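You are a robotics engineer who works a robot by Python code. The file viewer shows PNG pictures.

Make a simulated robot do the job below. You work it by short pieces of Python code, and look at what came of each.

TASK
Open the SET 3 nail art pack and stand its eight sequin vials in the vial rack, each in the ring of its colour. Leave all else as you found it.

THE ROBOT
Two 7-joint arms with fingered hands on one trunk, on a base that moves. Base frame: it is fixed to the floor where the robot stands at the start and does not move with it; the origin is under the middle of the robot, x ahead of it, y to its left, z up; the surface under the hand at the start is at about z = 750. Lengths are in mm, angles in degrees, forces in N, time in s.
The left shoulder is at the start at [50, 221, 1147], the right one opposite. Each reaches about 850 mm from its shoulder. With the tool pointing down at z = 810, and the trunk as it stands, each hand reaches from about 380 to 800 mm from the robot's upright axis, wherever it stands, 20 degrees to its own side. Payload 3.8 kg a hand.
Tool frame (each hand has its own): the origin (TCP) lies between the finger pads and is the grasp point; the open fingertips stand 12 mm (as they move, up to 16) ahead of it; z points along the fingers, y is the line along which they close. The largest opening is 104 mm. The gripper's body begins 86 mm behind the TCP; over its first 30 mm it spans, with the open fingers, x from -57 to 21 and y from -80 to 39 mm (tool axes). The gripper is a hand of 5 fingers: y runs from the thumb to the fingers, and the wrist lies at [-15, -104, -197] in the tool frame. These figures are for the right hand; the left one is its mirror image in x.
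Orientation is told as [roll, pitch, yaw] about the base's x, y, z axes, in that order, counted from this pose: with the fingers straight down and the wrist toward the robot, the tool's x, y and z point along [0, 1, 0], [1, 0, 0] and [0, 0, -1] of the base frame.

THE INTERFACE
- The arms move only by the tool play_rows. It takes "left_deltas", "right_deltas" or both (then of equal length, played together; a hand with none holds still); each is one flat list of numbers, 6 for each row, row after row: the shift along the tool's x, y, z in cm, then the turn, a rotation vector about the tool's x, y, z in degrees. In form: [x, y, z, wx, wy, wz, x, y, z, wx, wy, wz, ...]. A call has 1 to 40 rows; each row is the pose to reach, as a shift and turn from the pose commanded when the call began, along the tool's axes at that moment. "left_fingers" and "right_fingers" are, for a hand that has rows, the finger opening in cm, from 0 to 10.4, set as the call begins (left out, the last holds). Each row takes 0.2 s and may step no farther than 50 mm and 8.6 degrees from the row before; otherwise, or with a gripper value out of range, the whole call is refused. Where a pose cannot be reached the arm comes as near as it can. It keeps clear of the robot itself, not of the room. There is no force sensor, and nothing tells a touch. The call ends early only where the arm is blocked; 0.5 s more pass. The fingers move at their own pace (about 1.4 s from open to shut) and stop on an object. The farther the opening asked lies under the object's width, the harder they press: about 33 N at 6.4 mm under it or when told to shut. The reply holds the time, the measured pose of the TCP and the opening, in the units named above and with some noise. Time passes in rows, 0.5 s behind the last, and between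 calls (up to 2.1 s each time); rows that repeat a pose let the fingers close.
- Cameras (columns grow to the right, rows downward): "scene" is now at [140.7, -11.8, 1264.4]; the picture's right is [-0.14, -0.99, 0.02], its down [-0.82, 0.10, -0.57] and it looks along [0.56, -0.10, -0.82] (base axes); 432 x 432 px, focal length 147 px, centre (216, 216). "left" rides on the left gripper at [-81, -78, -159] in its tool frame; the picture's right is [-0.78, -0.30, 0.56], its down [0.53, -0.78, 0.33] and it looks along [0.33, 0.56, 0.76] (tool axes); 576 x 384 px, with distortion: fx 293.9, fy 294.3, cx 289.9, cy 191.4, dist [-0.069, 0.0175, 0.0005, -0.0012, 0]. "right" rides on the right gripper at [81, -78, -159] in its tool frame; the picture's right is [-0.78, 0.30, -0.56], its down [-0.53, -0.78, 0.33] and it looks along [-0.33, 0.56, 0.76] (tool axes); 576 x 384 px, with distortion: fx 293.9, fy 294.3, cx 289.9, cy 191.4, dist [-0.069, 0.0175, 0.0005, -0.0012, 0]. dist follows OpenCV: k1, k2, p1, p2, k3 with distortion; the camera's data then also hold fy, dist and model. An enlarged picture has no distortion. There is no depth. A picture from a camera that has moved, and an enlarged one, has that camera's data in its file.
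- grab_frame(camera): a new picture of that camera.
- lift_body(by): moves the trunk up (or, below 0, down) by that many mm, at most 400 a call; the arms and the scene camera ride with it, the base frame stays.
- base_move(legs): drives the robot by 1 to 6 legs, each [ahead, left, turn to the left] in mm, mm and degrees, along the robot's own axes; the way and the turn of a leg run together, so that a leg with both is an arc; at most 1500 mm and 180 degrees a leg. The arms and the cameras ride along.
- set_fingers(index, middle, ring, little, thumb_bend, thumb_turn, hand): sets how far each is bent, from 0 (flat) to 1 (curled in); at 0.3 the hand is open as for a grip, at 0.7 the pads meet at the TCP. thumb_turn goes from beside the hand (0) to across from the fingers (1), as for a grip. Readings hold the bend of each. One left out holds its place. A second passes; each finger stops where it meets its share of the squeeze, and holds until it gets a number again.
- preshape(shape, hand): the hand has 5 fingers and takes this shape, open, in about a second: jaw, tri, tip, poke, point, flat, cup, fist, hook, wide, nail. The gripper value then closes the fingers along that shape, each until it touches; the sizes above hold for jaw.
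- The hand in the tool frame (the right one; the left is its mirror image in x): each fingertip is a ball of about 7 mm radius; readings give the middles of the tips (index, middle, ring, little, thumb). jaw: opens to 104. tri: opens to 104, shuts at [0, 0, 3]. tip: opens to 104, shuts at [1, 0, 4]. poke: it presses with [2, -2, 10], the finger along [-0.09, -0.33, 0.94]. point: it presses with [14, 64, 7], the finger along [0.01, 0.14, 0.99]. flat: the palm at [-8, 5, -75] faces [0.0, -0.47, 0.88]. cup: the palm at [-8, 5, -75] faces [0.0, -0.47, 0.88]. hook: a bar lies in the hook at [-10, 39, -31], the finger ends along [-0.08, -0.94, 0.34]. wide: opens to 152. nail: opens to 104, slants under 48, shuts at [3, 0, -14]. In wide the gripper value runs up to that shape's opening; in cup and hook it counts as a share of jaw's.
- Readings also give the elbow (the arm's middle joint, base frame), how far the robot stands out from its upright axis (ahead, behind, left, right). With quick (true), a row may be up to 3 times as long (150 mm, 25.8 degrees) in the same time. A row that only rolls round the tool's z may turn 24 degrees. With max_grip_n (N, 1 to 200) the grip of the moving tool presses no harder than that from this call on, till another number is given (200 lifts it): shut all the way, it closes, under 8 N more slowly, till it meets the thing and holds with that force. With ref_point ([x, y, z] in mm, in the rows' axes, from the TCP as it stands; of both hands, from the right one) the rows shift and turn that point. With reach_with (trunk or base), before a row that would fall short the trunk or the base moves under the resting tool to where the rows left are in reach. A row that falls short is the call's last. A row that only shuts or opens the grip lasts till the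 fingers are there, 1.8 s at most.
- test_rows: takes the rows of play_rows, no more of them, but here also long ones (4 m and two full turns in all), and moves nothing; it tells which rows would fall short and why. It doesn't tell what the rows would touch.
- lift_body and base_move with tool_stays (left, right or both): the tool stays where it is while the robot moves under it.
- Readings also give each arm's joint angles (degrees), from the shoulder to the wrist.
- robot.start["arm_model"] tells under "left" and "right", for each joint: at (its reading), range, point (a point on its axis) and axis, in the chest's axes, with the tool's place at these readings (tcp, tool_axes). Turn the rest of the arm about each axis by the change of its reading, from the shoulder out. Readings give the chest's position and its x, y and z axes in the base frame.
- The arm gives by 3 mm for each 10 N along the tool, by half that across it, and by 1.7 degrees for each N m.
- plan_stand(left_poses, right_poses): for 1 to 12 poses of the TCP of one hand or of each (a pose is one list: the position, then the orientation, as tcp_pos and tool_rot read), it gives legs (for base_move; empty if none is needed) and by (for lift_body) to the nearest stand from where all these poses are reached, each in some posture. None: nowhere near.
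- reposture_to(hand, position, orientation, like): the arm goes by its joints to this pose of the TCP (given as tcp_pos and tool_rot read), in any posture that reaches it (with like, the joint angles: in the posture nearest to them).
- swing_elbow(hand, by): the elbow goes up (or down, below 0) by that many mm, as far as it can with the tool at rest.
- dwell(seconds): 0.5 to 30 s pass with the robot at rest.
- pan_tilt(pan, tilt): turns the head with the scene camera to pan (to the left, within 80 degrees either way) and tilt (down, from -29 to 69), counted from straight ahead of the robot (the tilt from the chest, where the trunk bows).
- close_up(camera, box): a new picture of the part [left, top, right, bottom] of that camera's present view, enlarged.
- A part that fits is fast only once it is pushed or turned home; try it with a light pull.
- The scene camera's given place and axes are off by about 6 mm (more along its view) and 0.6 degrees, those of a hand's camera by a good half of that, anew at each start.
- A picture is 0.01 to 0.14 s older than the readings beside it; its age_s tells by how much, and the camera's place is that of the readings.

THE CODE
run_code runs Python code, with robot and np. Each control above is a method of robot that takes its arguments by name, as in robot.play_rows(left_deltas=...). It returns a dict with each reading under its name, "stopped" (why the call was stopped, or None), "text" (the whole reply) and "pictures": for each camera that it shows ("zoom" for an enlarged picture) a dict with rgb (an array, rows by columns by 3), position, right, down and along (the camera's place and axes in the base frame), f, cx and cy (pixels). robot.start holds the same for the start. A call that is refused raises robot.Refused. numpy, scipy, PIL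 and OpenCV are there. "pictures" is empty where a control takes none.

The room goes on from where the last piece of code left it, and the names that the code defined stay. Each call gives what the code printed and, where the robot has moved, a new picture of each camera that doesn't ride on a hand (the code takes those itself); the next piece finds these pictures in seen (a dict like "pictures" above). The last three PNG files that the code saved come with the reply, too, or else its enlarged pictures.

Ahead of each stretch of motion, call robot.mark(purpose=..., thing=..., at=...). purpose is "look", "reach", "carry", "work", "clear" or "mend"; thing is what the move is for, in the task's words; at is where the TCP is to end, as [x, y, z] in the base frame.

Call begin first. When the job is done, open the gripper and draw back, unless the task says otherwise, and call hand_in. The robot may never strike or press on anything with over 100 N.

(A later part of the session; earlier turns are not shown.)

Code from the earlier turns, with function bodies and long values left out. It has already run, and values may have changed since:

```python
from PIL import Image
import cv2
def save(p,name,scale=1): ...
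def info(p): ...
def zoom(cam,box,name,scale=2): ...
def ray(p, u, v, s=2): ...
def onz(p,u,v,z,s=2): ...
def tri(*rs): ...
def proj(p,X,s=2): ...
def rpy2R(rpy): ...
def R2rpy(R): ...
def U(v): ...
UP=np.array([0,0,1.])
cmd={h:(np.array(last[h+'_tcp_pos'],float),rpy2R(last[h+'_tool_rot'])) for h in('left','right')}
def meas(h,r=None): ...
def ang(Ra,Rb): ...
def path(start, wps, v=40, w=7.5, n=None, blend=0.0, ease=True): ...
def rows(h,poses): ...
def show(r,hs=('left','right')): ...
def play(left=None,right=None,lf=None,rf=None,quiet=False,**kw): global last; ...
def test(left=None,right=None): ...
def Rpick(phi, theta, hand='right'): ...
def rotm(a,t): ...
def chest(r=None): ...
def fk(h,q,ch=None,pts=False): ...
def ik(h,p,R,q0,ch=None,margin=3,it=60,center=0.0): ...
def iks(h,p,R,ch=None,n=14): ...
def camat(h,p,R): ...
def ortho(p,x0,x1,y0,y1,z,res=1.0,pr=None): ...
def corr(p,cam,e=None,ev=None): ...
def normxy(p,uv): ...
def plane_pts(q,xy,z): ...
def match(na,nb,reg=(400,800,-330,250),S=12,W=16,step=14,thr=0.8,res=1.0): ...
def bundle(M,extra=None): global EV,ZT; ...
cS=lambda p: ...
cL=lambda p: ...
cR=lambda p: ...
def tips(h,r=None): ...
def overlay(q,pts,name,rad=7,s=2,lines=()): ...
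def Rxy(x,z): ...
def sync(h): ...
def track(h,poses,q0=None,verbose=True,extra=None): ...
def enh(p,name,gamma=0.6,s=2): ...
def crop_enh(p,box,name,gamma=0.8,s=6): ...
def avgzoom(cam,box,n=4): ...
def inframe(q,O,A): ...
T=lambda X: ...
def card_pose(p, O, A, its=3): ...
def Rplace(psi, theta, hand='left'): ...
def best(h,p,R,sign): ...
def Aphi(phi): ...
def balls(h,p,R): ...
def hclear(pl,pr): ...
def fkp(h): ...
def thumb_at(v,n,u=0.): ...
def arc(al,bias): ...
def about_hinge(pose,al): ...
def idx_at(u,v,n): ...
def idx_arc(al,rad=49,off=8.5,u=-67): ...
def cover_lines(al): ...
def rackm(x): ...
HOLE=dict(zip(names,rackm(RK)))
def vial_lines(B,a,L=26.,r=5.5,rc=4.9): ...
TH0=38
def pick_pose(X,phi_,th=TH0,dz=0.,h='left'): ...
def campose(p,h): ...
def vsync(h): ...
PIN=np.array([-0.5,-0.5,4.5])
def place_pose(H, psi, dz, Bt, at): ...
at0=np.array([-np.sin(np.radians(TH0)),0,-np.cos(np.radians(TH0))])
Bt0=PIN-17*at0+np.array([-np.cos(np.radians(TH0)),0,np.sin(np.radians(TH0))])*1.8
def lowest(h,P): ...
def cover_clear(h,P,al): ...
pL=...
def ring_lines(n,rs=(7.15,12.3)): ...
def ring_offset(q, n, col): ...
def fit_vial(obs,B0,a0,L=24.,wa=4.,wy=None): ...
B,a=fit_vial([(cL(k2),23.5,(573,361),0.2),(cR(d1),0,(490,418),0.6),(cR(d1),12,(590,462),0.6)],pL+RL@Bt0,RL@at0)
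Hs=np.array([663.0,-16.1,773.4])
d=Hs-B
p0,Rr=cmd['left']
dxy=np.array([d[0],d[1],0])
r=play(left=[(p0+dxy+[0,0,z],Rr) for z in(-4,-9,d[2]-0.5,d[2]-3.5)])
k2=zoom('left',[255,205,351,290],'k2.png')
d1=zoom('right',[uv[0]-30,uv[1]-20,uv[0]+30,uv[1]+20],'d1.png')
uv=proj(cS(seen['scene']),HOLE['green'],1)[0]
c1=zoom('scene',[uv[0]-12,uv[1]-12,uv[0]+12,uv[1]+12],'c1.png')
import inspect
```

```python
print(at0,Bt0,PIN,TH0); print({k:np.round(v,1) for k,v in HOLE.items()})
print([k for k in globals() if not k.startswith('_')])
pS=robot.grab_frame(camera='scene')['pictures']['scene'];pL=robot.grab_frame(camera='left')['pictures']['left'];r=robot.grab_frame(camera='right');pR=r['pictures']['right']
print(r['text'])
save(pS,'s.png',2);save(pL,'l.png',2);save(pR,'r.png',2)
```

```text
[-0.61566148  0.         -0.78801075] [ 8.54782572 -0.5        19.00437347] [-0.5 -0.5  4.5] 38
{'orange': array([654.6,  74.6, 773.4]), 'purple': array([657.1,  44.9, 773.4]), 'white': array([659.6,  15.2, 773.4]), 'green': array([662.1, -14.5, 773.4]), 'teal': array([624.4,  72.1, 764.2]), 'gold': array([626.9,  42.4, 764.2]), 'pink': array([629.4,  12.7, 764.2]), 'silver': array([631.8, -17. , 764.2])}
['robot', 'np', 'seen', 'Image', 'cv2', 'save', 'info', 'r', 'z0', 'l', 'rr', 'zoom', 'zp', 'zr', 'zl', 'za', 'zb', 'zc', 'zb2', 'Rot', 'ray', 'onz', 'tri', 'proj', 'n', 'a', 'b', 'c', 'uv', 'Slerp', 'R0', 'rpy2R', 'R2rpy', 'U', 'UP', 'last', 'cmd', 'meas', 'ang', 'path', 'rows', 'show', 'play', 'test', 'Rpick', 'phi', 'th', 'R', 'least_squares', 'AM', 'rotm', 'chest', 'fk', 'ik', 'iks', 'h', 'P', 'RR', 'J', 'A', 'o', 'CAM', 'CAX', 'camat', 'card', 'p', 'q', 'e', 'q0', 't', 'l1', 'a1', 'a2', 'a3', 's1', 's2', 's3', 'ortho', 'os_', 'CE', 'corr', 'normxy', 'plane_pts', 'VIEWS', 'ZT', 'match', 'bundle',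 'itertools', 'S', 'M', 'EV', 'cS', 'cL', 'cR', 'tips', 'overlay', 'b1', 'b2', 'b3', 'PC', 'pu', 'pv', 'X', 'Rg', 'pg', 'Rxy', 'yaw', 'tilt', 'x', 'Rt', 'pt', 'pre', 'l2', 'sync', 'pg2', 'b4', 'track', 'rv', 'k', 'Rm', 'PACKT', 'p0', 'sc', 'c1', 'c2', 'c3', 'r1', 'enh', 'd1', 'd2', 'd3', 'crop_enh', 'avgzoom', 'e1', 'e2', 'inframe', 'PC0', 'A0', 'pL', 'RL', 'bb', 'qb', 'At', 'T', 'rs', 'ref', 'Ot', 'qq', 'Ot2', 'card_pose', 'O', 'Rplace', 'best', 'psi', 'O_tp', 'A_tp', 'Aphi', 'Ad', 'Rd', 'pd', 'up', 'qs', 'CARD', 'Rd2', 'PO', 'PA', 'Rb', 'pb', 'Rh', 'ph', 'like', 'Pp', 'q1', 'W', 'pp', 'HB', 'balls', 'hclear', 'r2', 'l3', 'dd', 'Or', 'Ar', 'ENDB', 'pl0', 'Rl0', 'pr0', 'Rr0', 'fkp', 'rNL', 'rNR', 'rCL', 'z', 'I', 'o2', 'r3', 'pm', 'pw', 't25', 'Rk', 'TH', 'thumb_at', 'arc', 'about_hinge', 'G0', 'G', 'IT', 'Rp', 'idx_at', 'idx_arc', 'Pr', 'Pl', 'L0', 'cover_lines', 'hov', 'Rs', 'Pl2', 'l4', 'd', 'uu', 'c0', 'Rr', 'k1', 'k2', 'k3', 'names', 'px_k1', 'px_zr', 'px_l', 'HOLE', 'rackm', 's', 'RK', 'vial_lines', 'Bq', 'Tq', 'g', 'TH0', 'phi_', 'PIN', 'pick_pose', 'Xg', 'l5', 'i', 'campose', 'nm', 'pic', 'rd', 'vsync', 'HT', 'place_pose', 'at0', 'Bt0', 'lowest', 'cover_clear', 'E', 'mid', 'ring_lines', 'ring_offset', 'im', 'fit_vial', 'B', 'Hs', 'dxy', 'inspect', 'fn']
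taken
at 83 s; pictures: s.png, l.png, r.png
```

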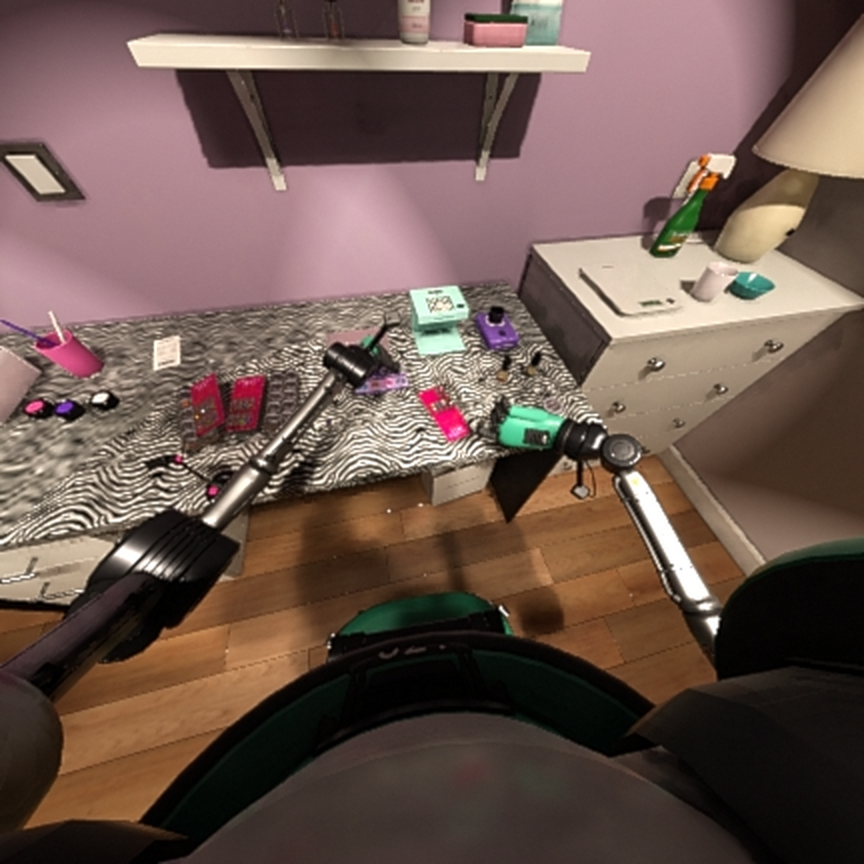

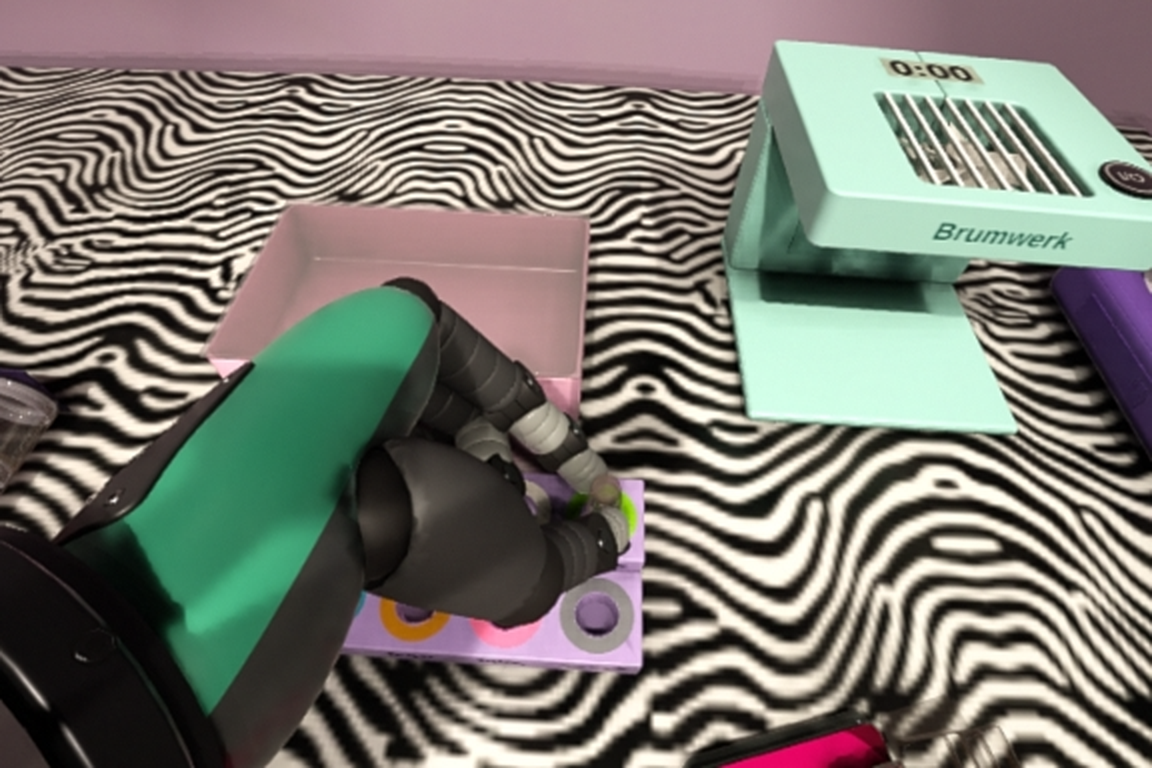

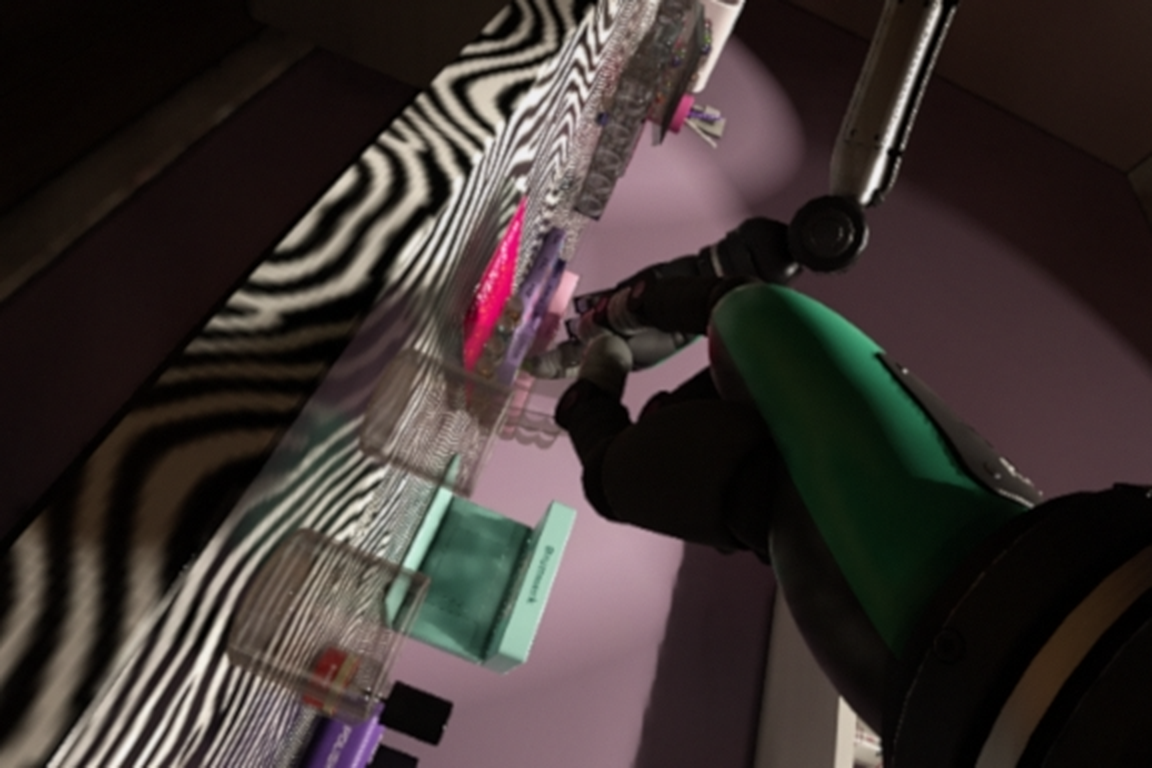

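```python
COR={'scene':cS,'left':cL,'right':cR}
def look(cam,X,name=None,mag=6,navg=1,gamma=0.7,s=2,upright=False):
    p=robot.grab_frame(camera=cam)['pictures'][cam];uv=proj(COR[cam](p),np.array(X,float),1)[0]
    H,W=p['rgb'].shape[:2];w,h=W/mag,H/mag
    x0=min(max(uv[0]-w/2,0),W-w);y0=min(max(uv[1]-h/2,0),H-h)
    box=[int(x0),int(y0),int(x0)+int(w),int(y0)+int(h)]
    zs=[robot.close_up(camera=cam,box=box)['pictures']['zoom'] for i in range(navg)]
    z=dict(zs[0]);z['rgb']=np.mean([np.asarray(a['rgb']).astype(np.float32) for a in zs],0)
    im=z['rgb'];lo,hi=np.percentile(im,0.3),np.percentile(im,99.7)
    z['rgb']=(np.clip((im-lo)/(hi-lo),0,1)**gamma*255).astype(np.uint8)
    # the correction is in the camera's own axes: carry it over to the enlarged view
    pc=COR[cam](p);A0_=np.stack([p[k] for k in('right','down','along')],1).astype(float);A1=np.stack([pc[k] for k in('right','down','along')],1)
    Uu,_,Vt=np.linalg.svd(A0_);D=A1@(Uu@Vt).T
    z['position']=np.array(z['position'])+pc['position']-np.array(p['position'])
    for k in('right','down','along'): z[k]=D@np.array(z[k],float)
    if name:
        im=Image.fromarray(z['rgb']).resize((z['rgb'].shape[1]*s,z['rgb'].shape[0]*s),Image.LANCZOS)
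        if upright:
            a,b=proj(z,np.array([X,np.array(X)+[0,0,5]]),1);d=b-a
            im=im.rotate(np.degrees(np.arctan2(d[0],-d[1])),Image.BICUBIC,expand=True)
        im.save(name)
    return z
G=HOLE['green']+[0,0,6]
zl=look('left',G,'l.png',navg=3);zr=look('right',G,'r.png',navg=6,upright=True);zs=look('scene',G,'s.png',navg=3)
print(zl['along'],pL['along'],zl['cx'],zl['cy'],zl['f'])
```

```text
[ 0.59695479  0.05243352 -0.80054289] [ 0.5985  0.0491 -0.7996] 238.9 -198.7 1739.3
at 83 s; pictures: l.png, r.png, s.png
```

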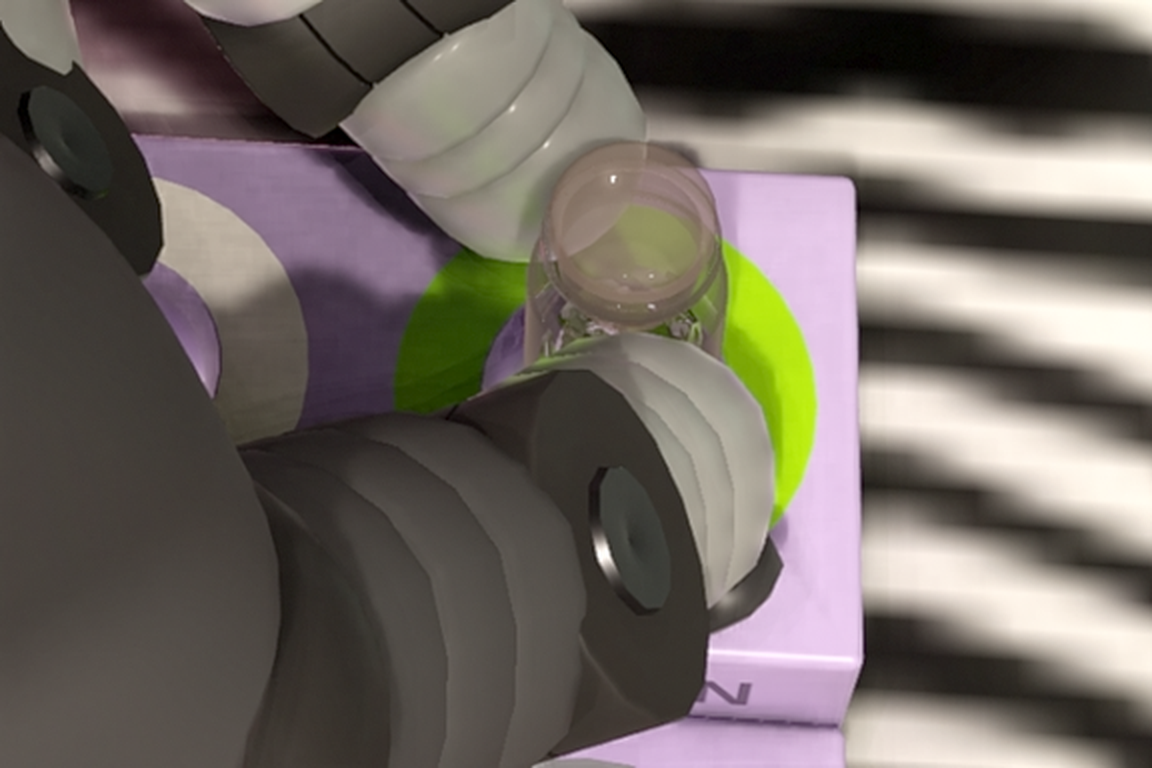

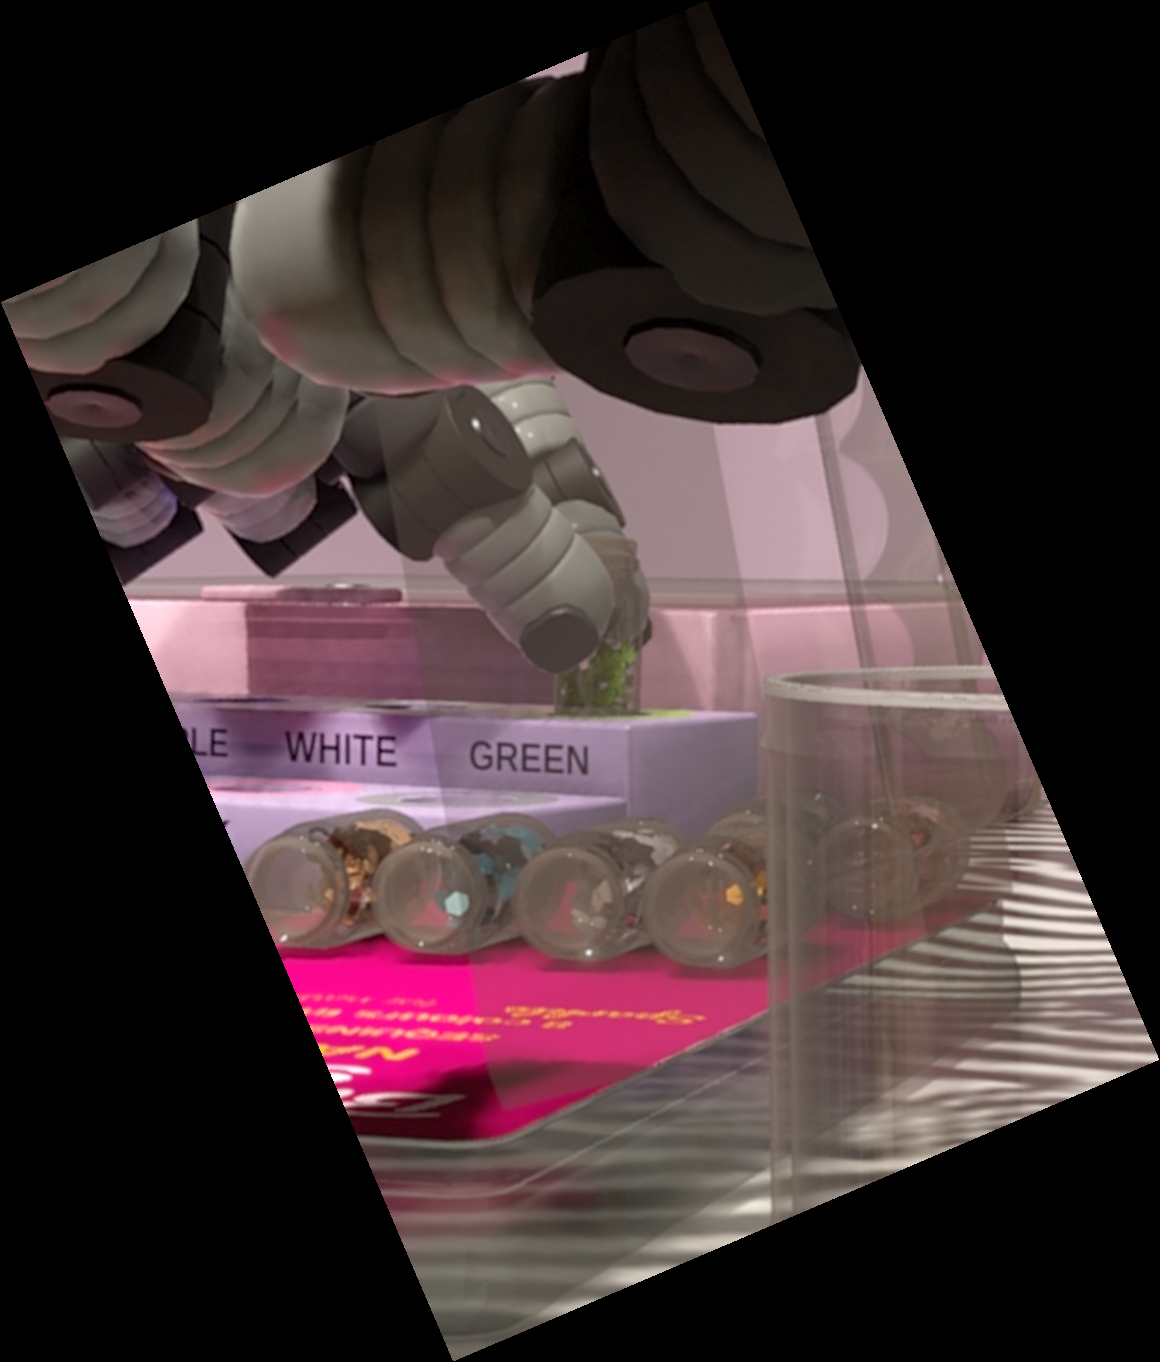

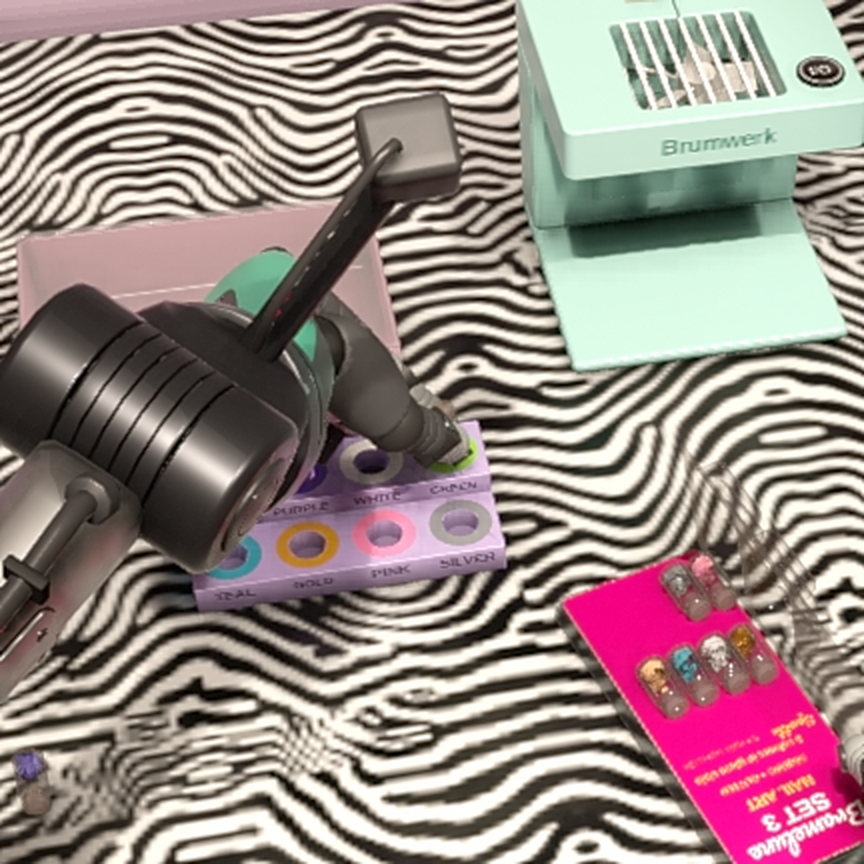

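```python
def draw(q,name,lines=(),pts=(),rad=7,s=2,crop=None,up=1,upright=None):
    im=cv2.resize(np.asarray(q['rgb']).astype(np.uint8),None,fx=s,fy=s,interpolation=cv2.INTER_CUBIC)
    for X in pts:
        uv=proj(q,X,s)[0];d=(X-q['position'])@q['along']
        cv2.circle(im,tuple(int(round(v)) for v in uv),max(1,int(rad*q['f']*s/d)),(0,255,255),1,cv2.LINE_AA)
    for L in lines: cv2.polylines(im,[np.round(proj(q,L,s)).astype(np.int32)],False,(0,255,255),1,cv2.LINE_AA)
    im=Image.fromarray(im)
    if crop: im=im.crop(crop)
    if upright is not None:
        a,b=proj(q,np.array([upright,np.array(upright)+[0,0,5]]),1);d=b-a
        im=im.rotate(np.degrees(np.arctan2(d[0],-d[1])),Image.BICUBIC,expand=True)
    im.save(name)
def circ(C,r):
    t=np.linspace(0,2*np.pi,41);return np.array(C)+np.stack([r*np.cos(t),r*np.sin(t),0*t],1)
Hc=np.array([*Hs[:2],773.4])
draw(zl,'l.png',[circ(Hc,7.15),circ(Hc,12.3)]+vial_lines(Hc-[0,0,2],UP,24))
draw(zr,'r.png',[circ(Hc,7.15),circ(Hc,12.3)]+vial_lines(Hc-[0,0,2],UP,24),upright=Hc)
print(Hs, onz(zl,633,226,773.4+21.9), onz(zl,395,400,773.4),onz(zl,816,410,773.4), zl['position'],zr['position'])
print(np.round(tips('left'),1))
```

```text
[663.  -16.1 773.4] [664.35995742 -15.98396916 795.3       ] [662.35891873  -3.66939895 773.4       ] [665.23953261 -28.13145253 773.4       ] [578.60373444 -13.50234695 963.94868388] [ 308.73722399 -298.20298237  799.03272059]
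[[671.4  -8.  785.9]
 [643.2  26.5 827. ]
 [632.7  41.4 822.7]
 [626.5  52.  820.3]
 [652.3 -14.9 788.5]]
at 83 s; pictures: l.png, r.png
```

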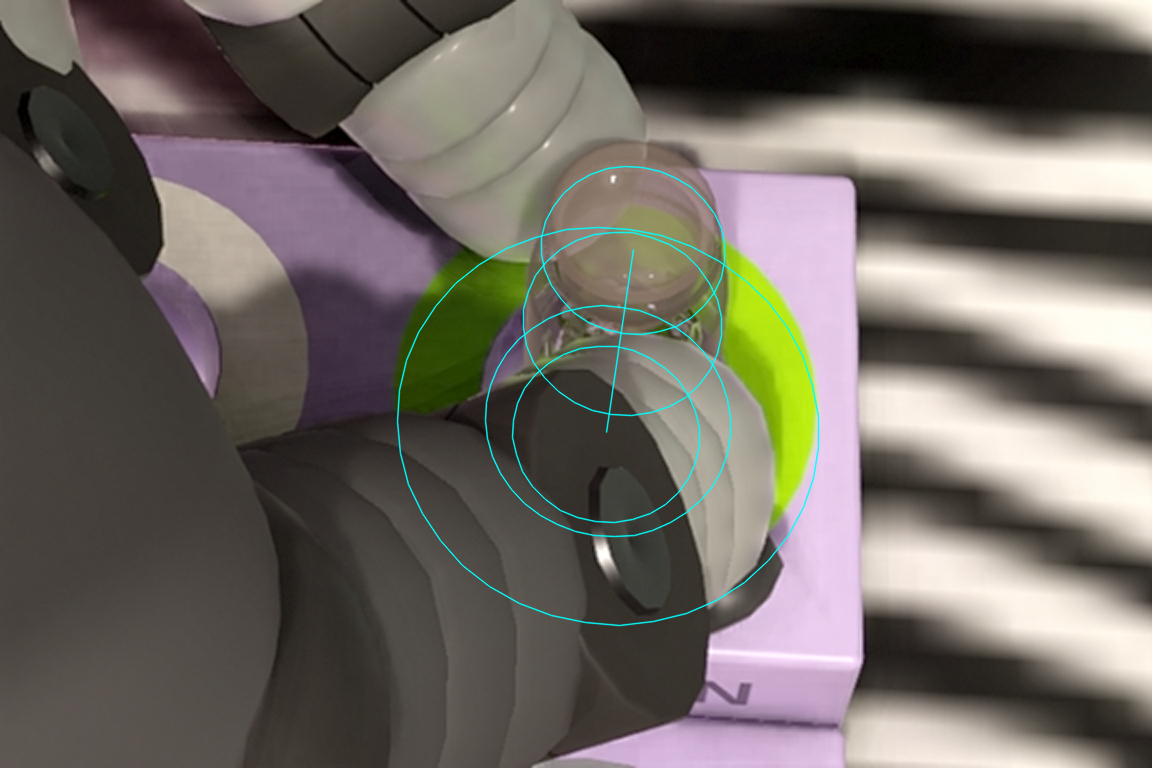

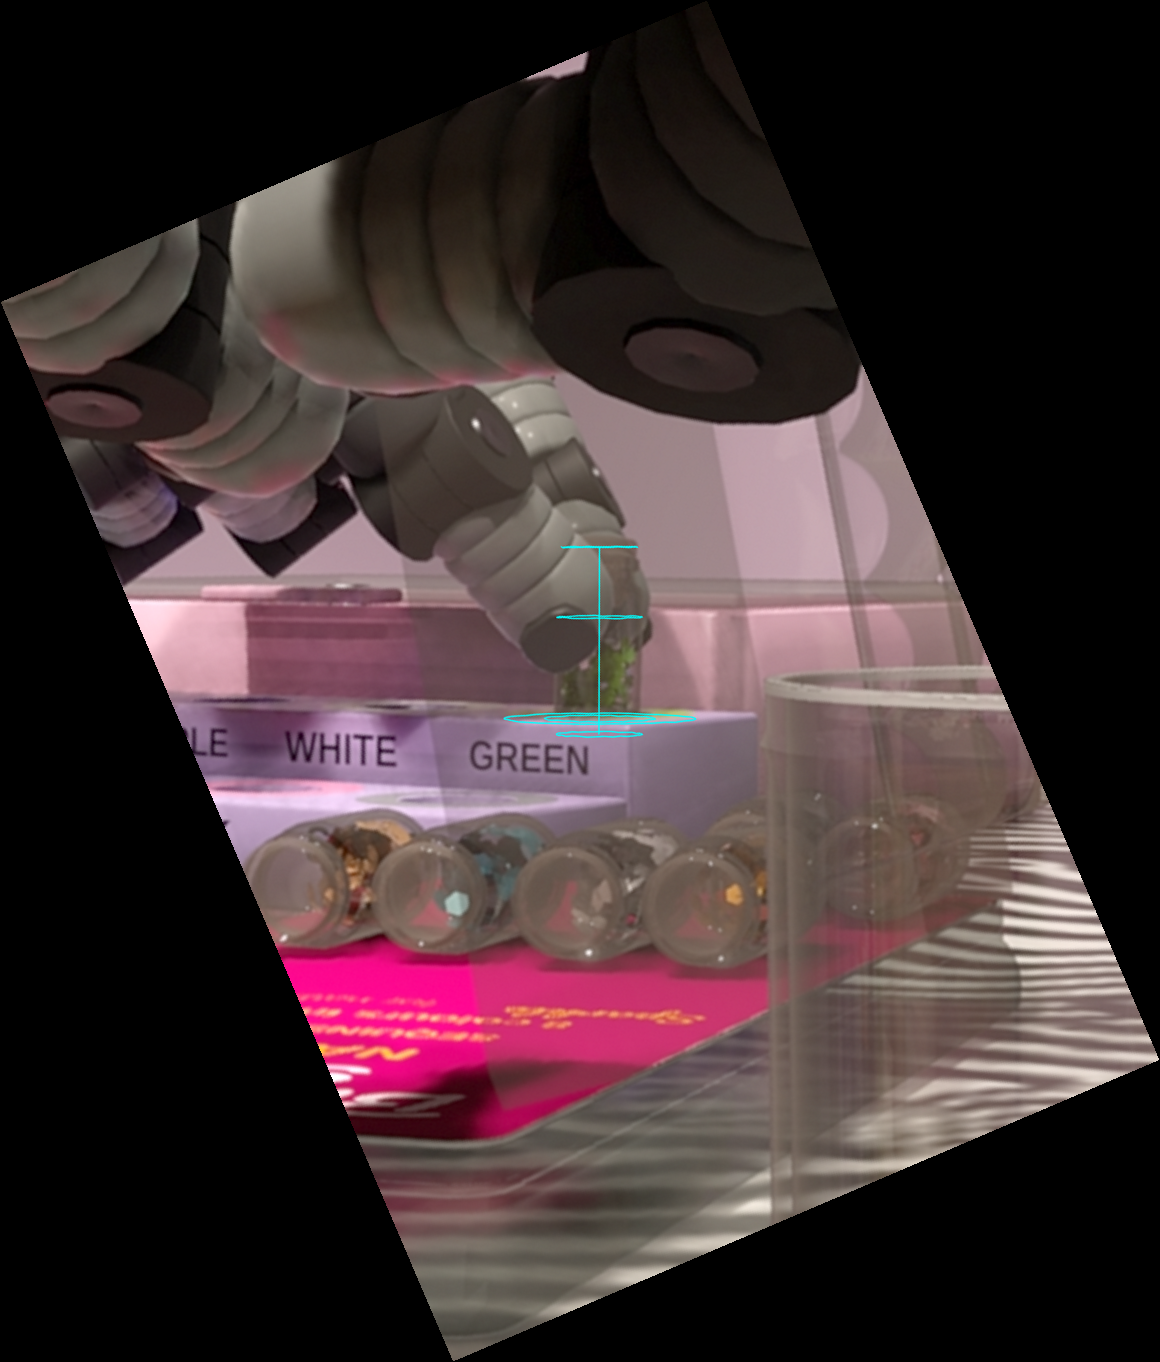

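```python
p,R=cmd['left']
robot.mark(purpose='carry',thing='green sequin vial',at=list(map(float,p+[0,0,-4])))
r=play(left=[(p+[0,0,-2],R),(p+[0,0,-4],R)])
zl=look('left',G,'l.png',navg=2);zr=look('right',G,'r.png',navg=4,upright=True)
```

```text
t 83.5 stopped None
left [662.7, -7.4, 789.2] [-38.1, -0.7, 24.8] gap 4.8 q [43.5, 9.8, -41.7, 74.5, 6.8, -49.4, 81.4] err [1.1 1.6 4. ] 0.4
at 83 s; pictures: scene, l.png, r.png
```

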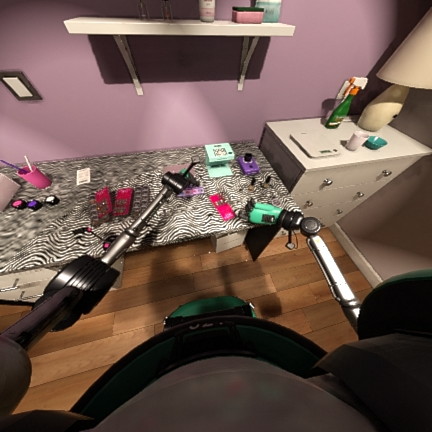

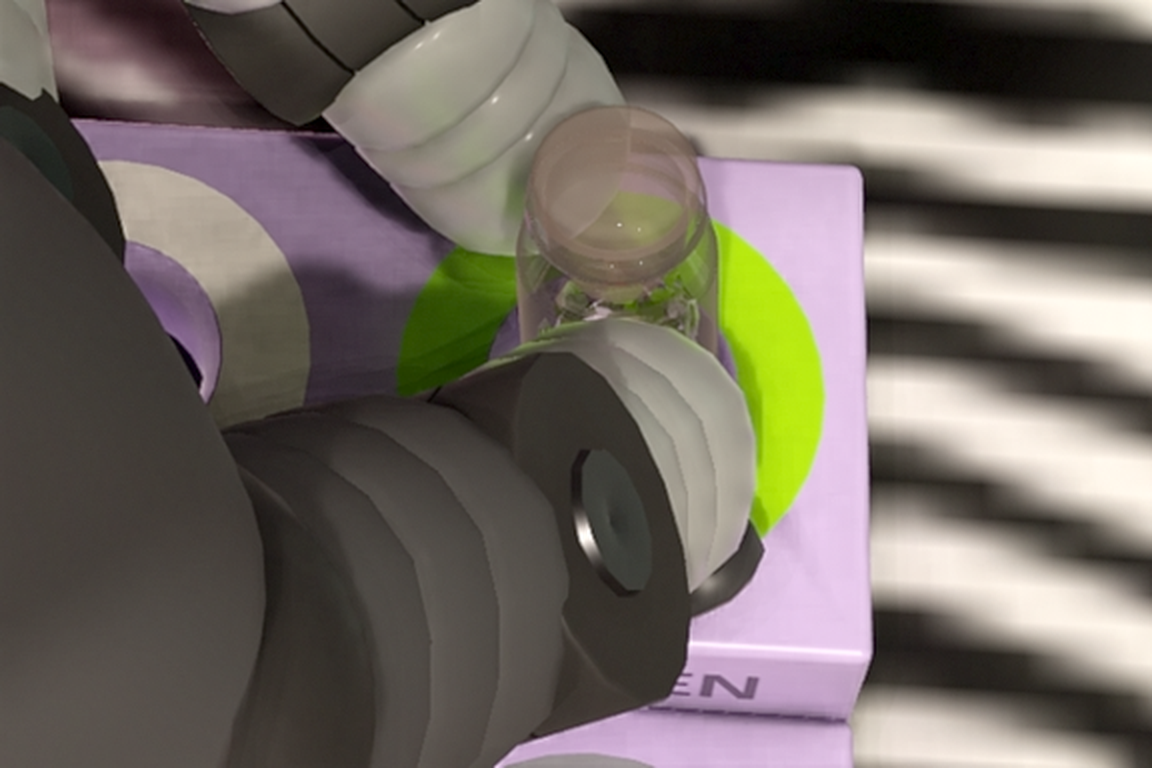

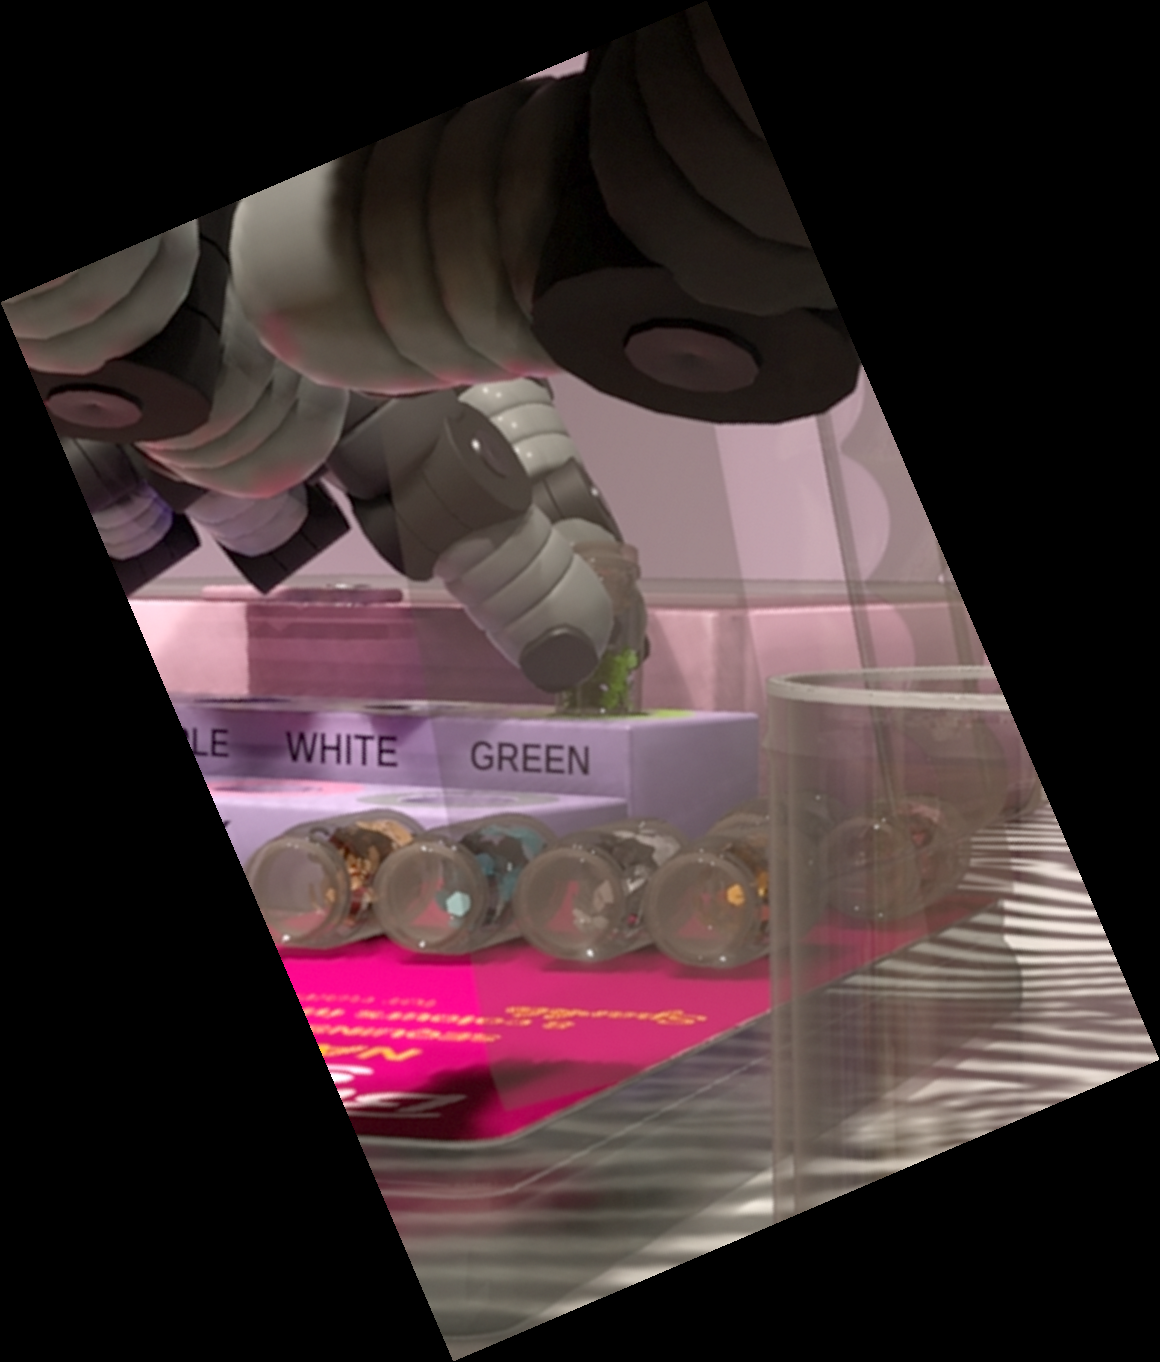

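```python
z1=look('left',HOLE['silver'],'l.png',navg=3)
H=HOLE['silver']+[0.9,-1.6,0]
draw(z1,'l2.png',[circ(H,7.15),circ(H,12.3),circ(H-[0,0,4],7.15),circ(H-[0,0,8],7.15)])
print(np.round(tips('left'),1)); print(vs:=campose(robot.grab_frame(camera='left')['pictures']['left'],'left')[0], cmd['left'][0])
zs=look('scene',HOLE['pink'],None,navg=6);save(zs,'s.png',3)
```

```text
[[673.5  -6.6 787.4]
 [642.3  28.4 828.2]
 [633.1  43.9 822.8]
 [626.1  54.7 820.7]
 [654.1 -14.7 788. ]]
[663.79172     -9.09291326 789.12423132] [661.64055557  -9.0416912  785.15360492]
at 83 s; pictures: l.png, l2.png, s.png
```

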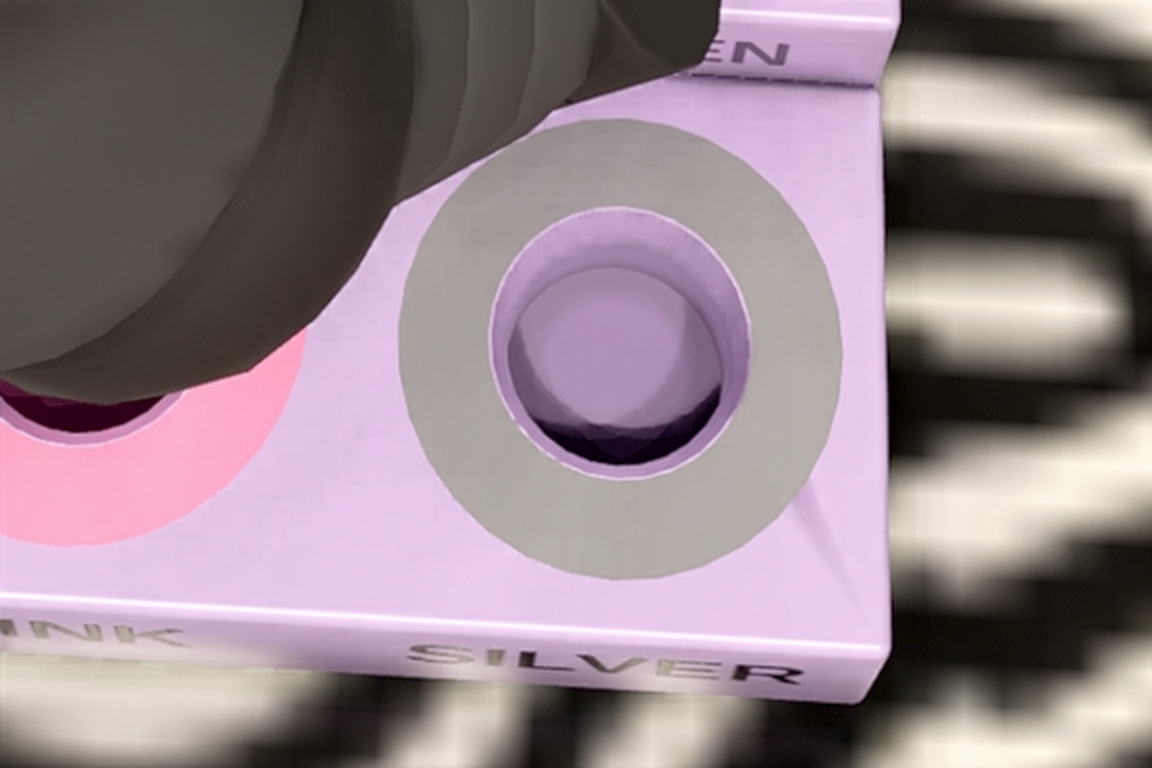

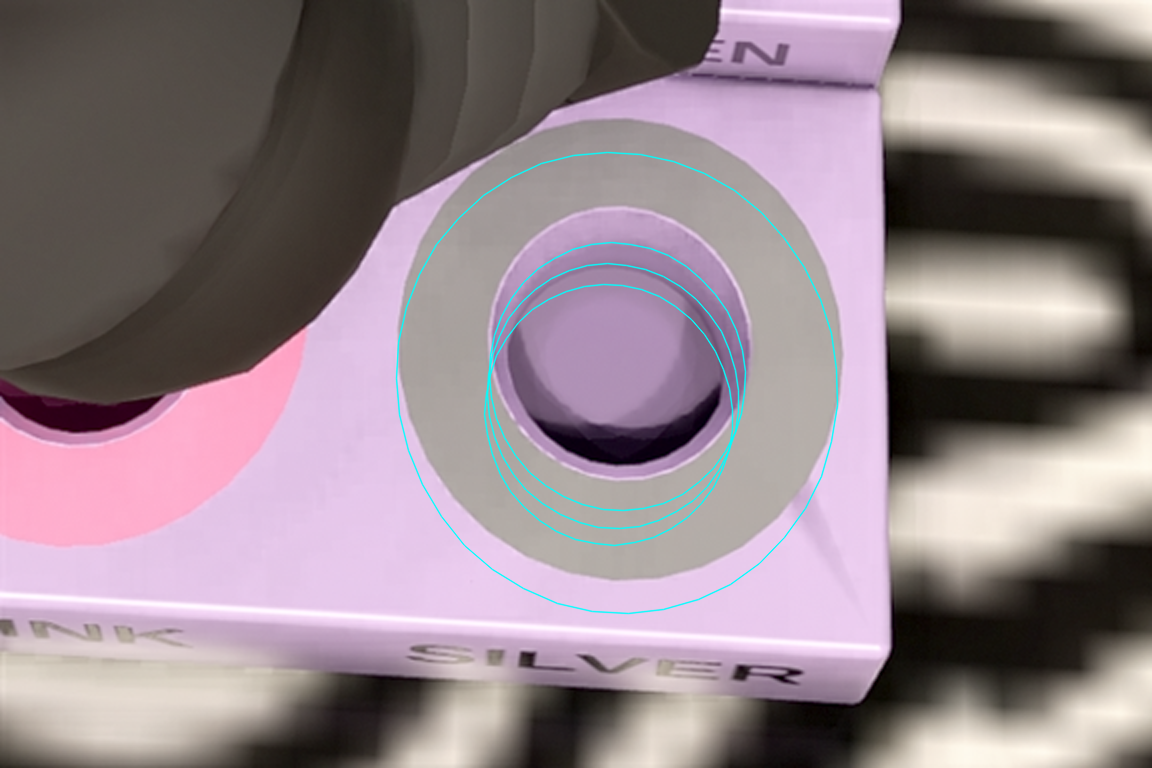

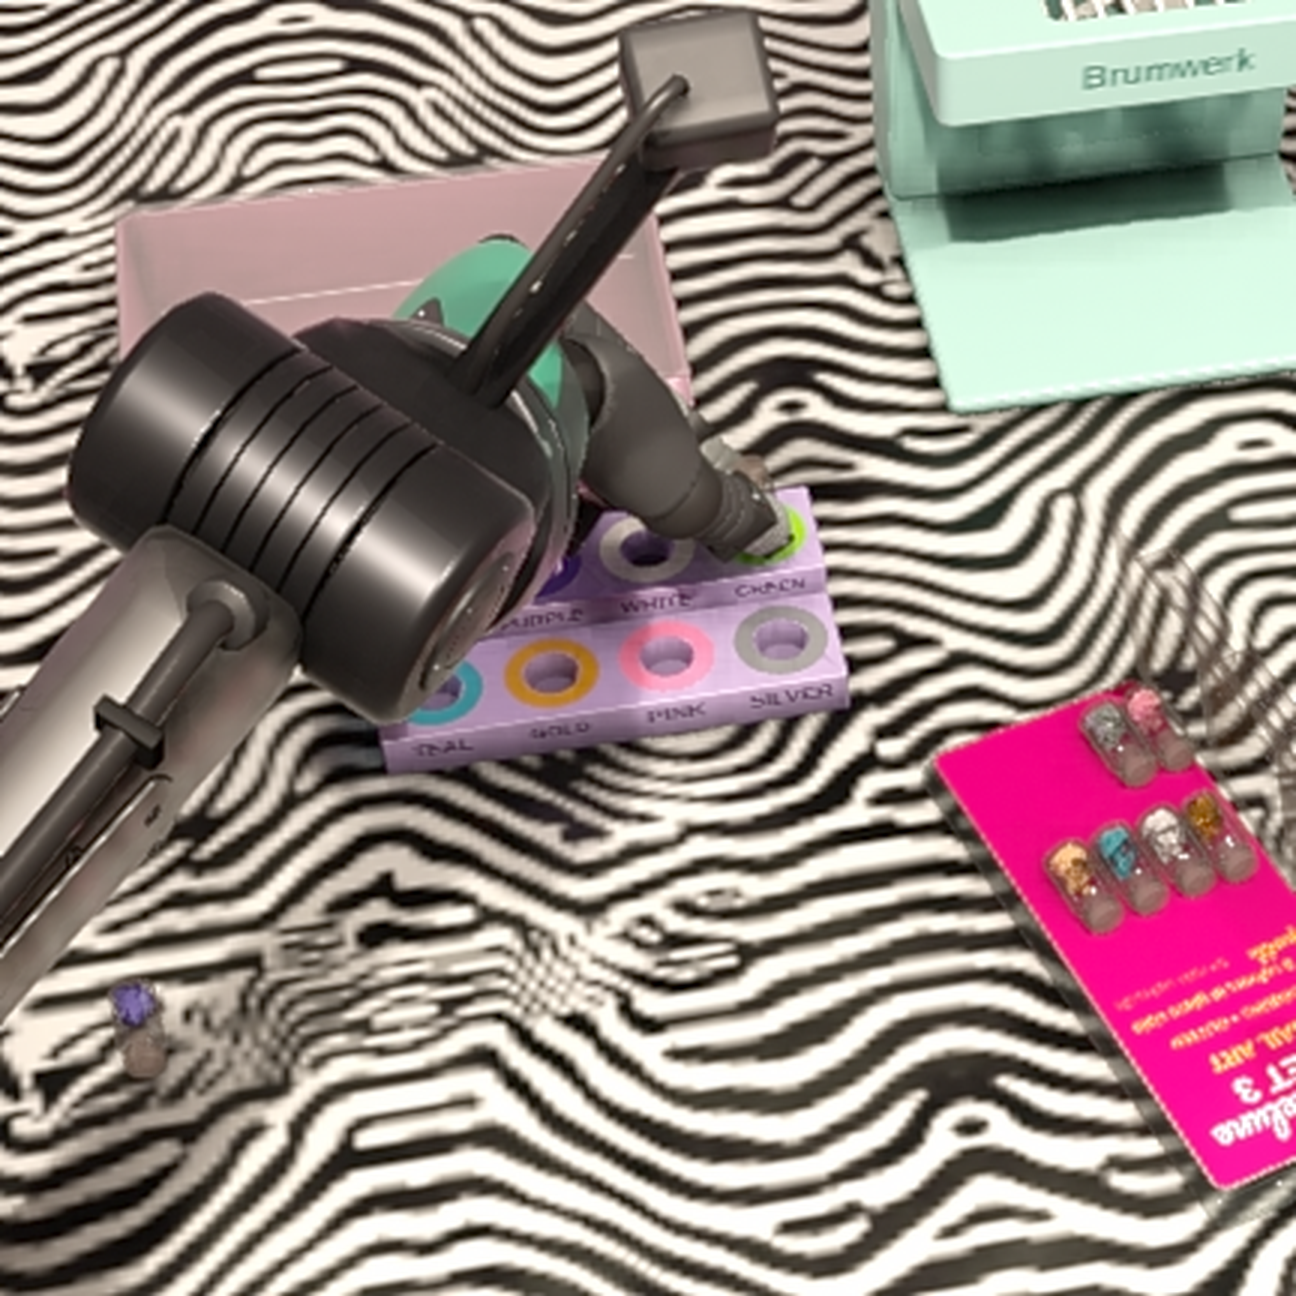

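```python
p,R=cmd['left']
robot.mark(purpose='carry',thing='green sequin vial',at=list(map(float,p+[1.2,0.7,3])))
r=play(left=[(p+[0.3,0.2,3.5],R),(p+[1.2,0.7,3.5],R)])
zl=look('left',G,'l.png',navg=2);zr=look('right',G,'r.png',navg=4,upright=True)
```

```text
t 84.5 stopped None
left [663.4, -8.0, 788.9] [-38.0, -0.6, 24.8] gap 4.1 q [43.7, 9.7, -41.7, 74.4, 6.9, -49.6, 81.2] err [0.6 0.3 0.2] 0.3
at 85 s; pictures: scene, l.png, r.png
```

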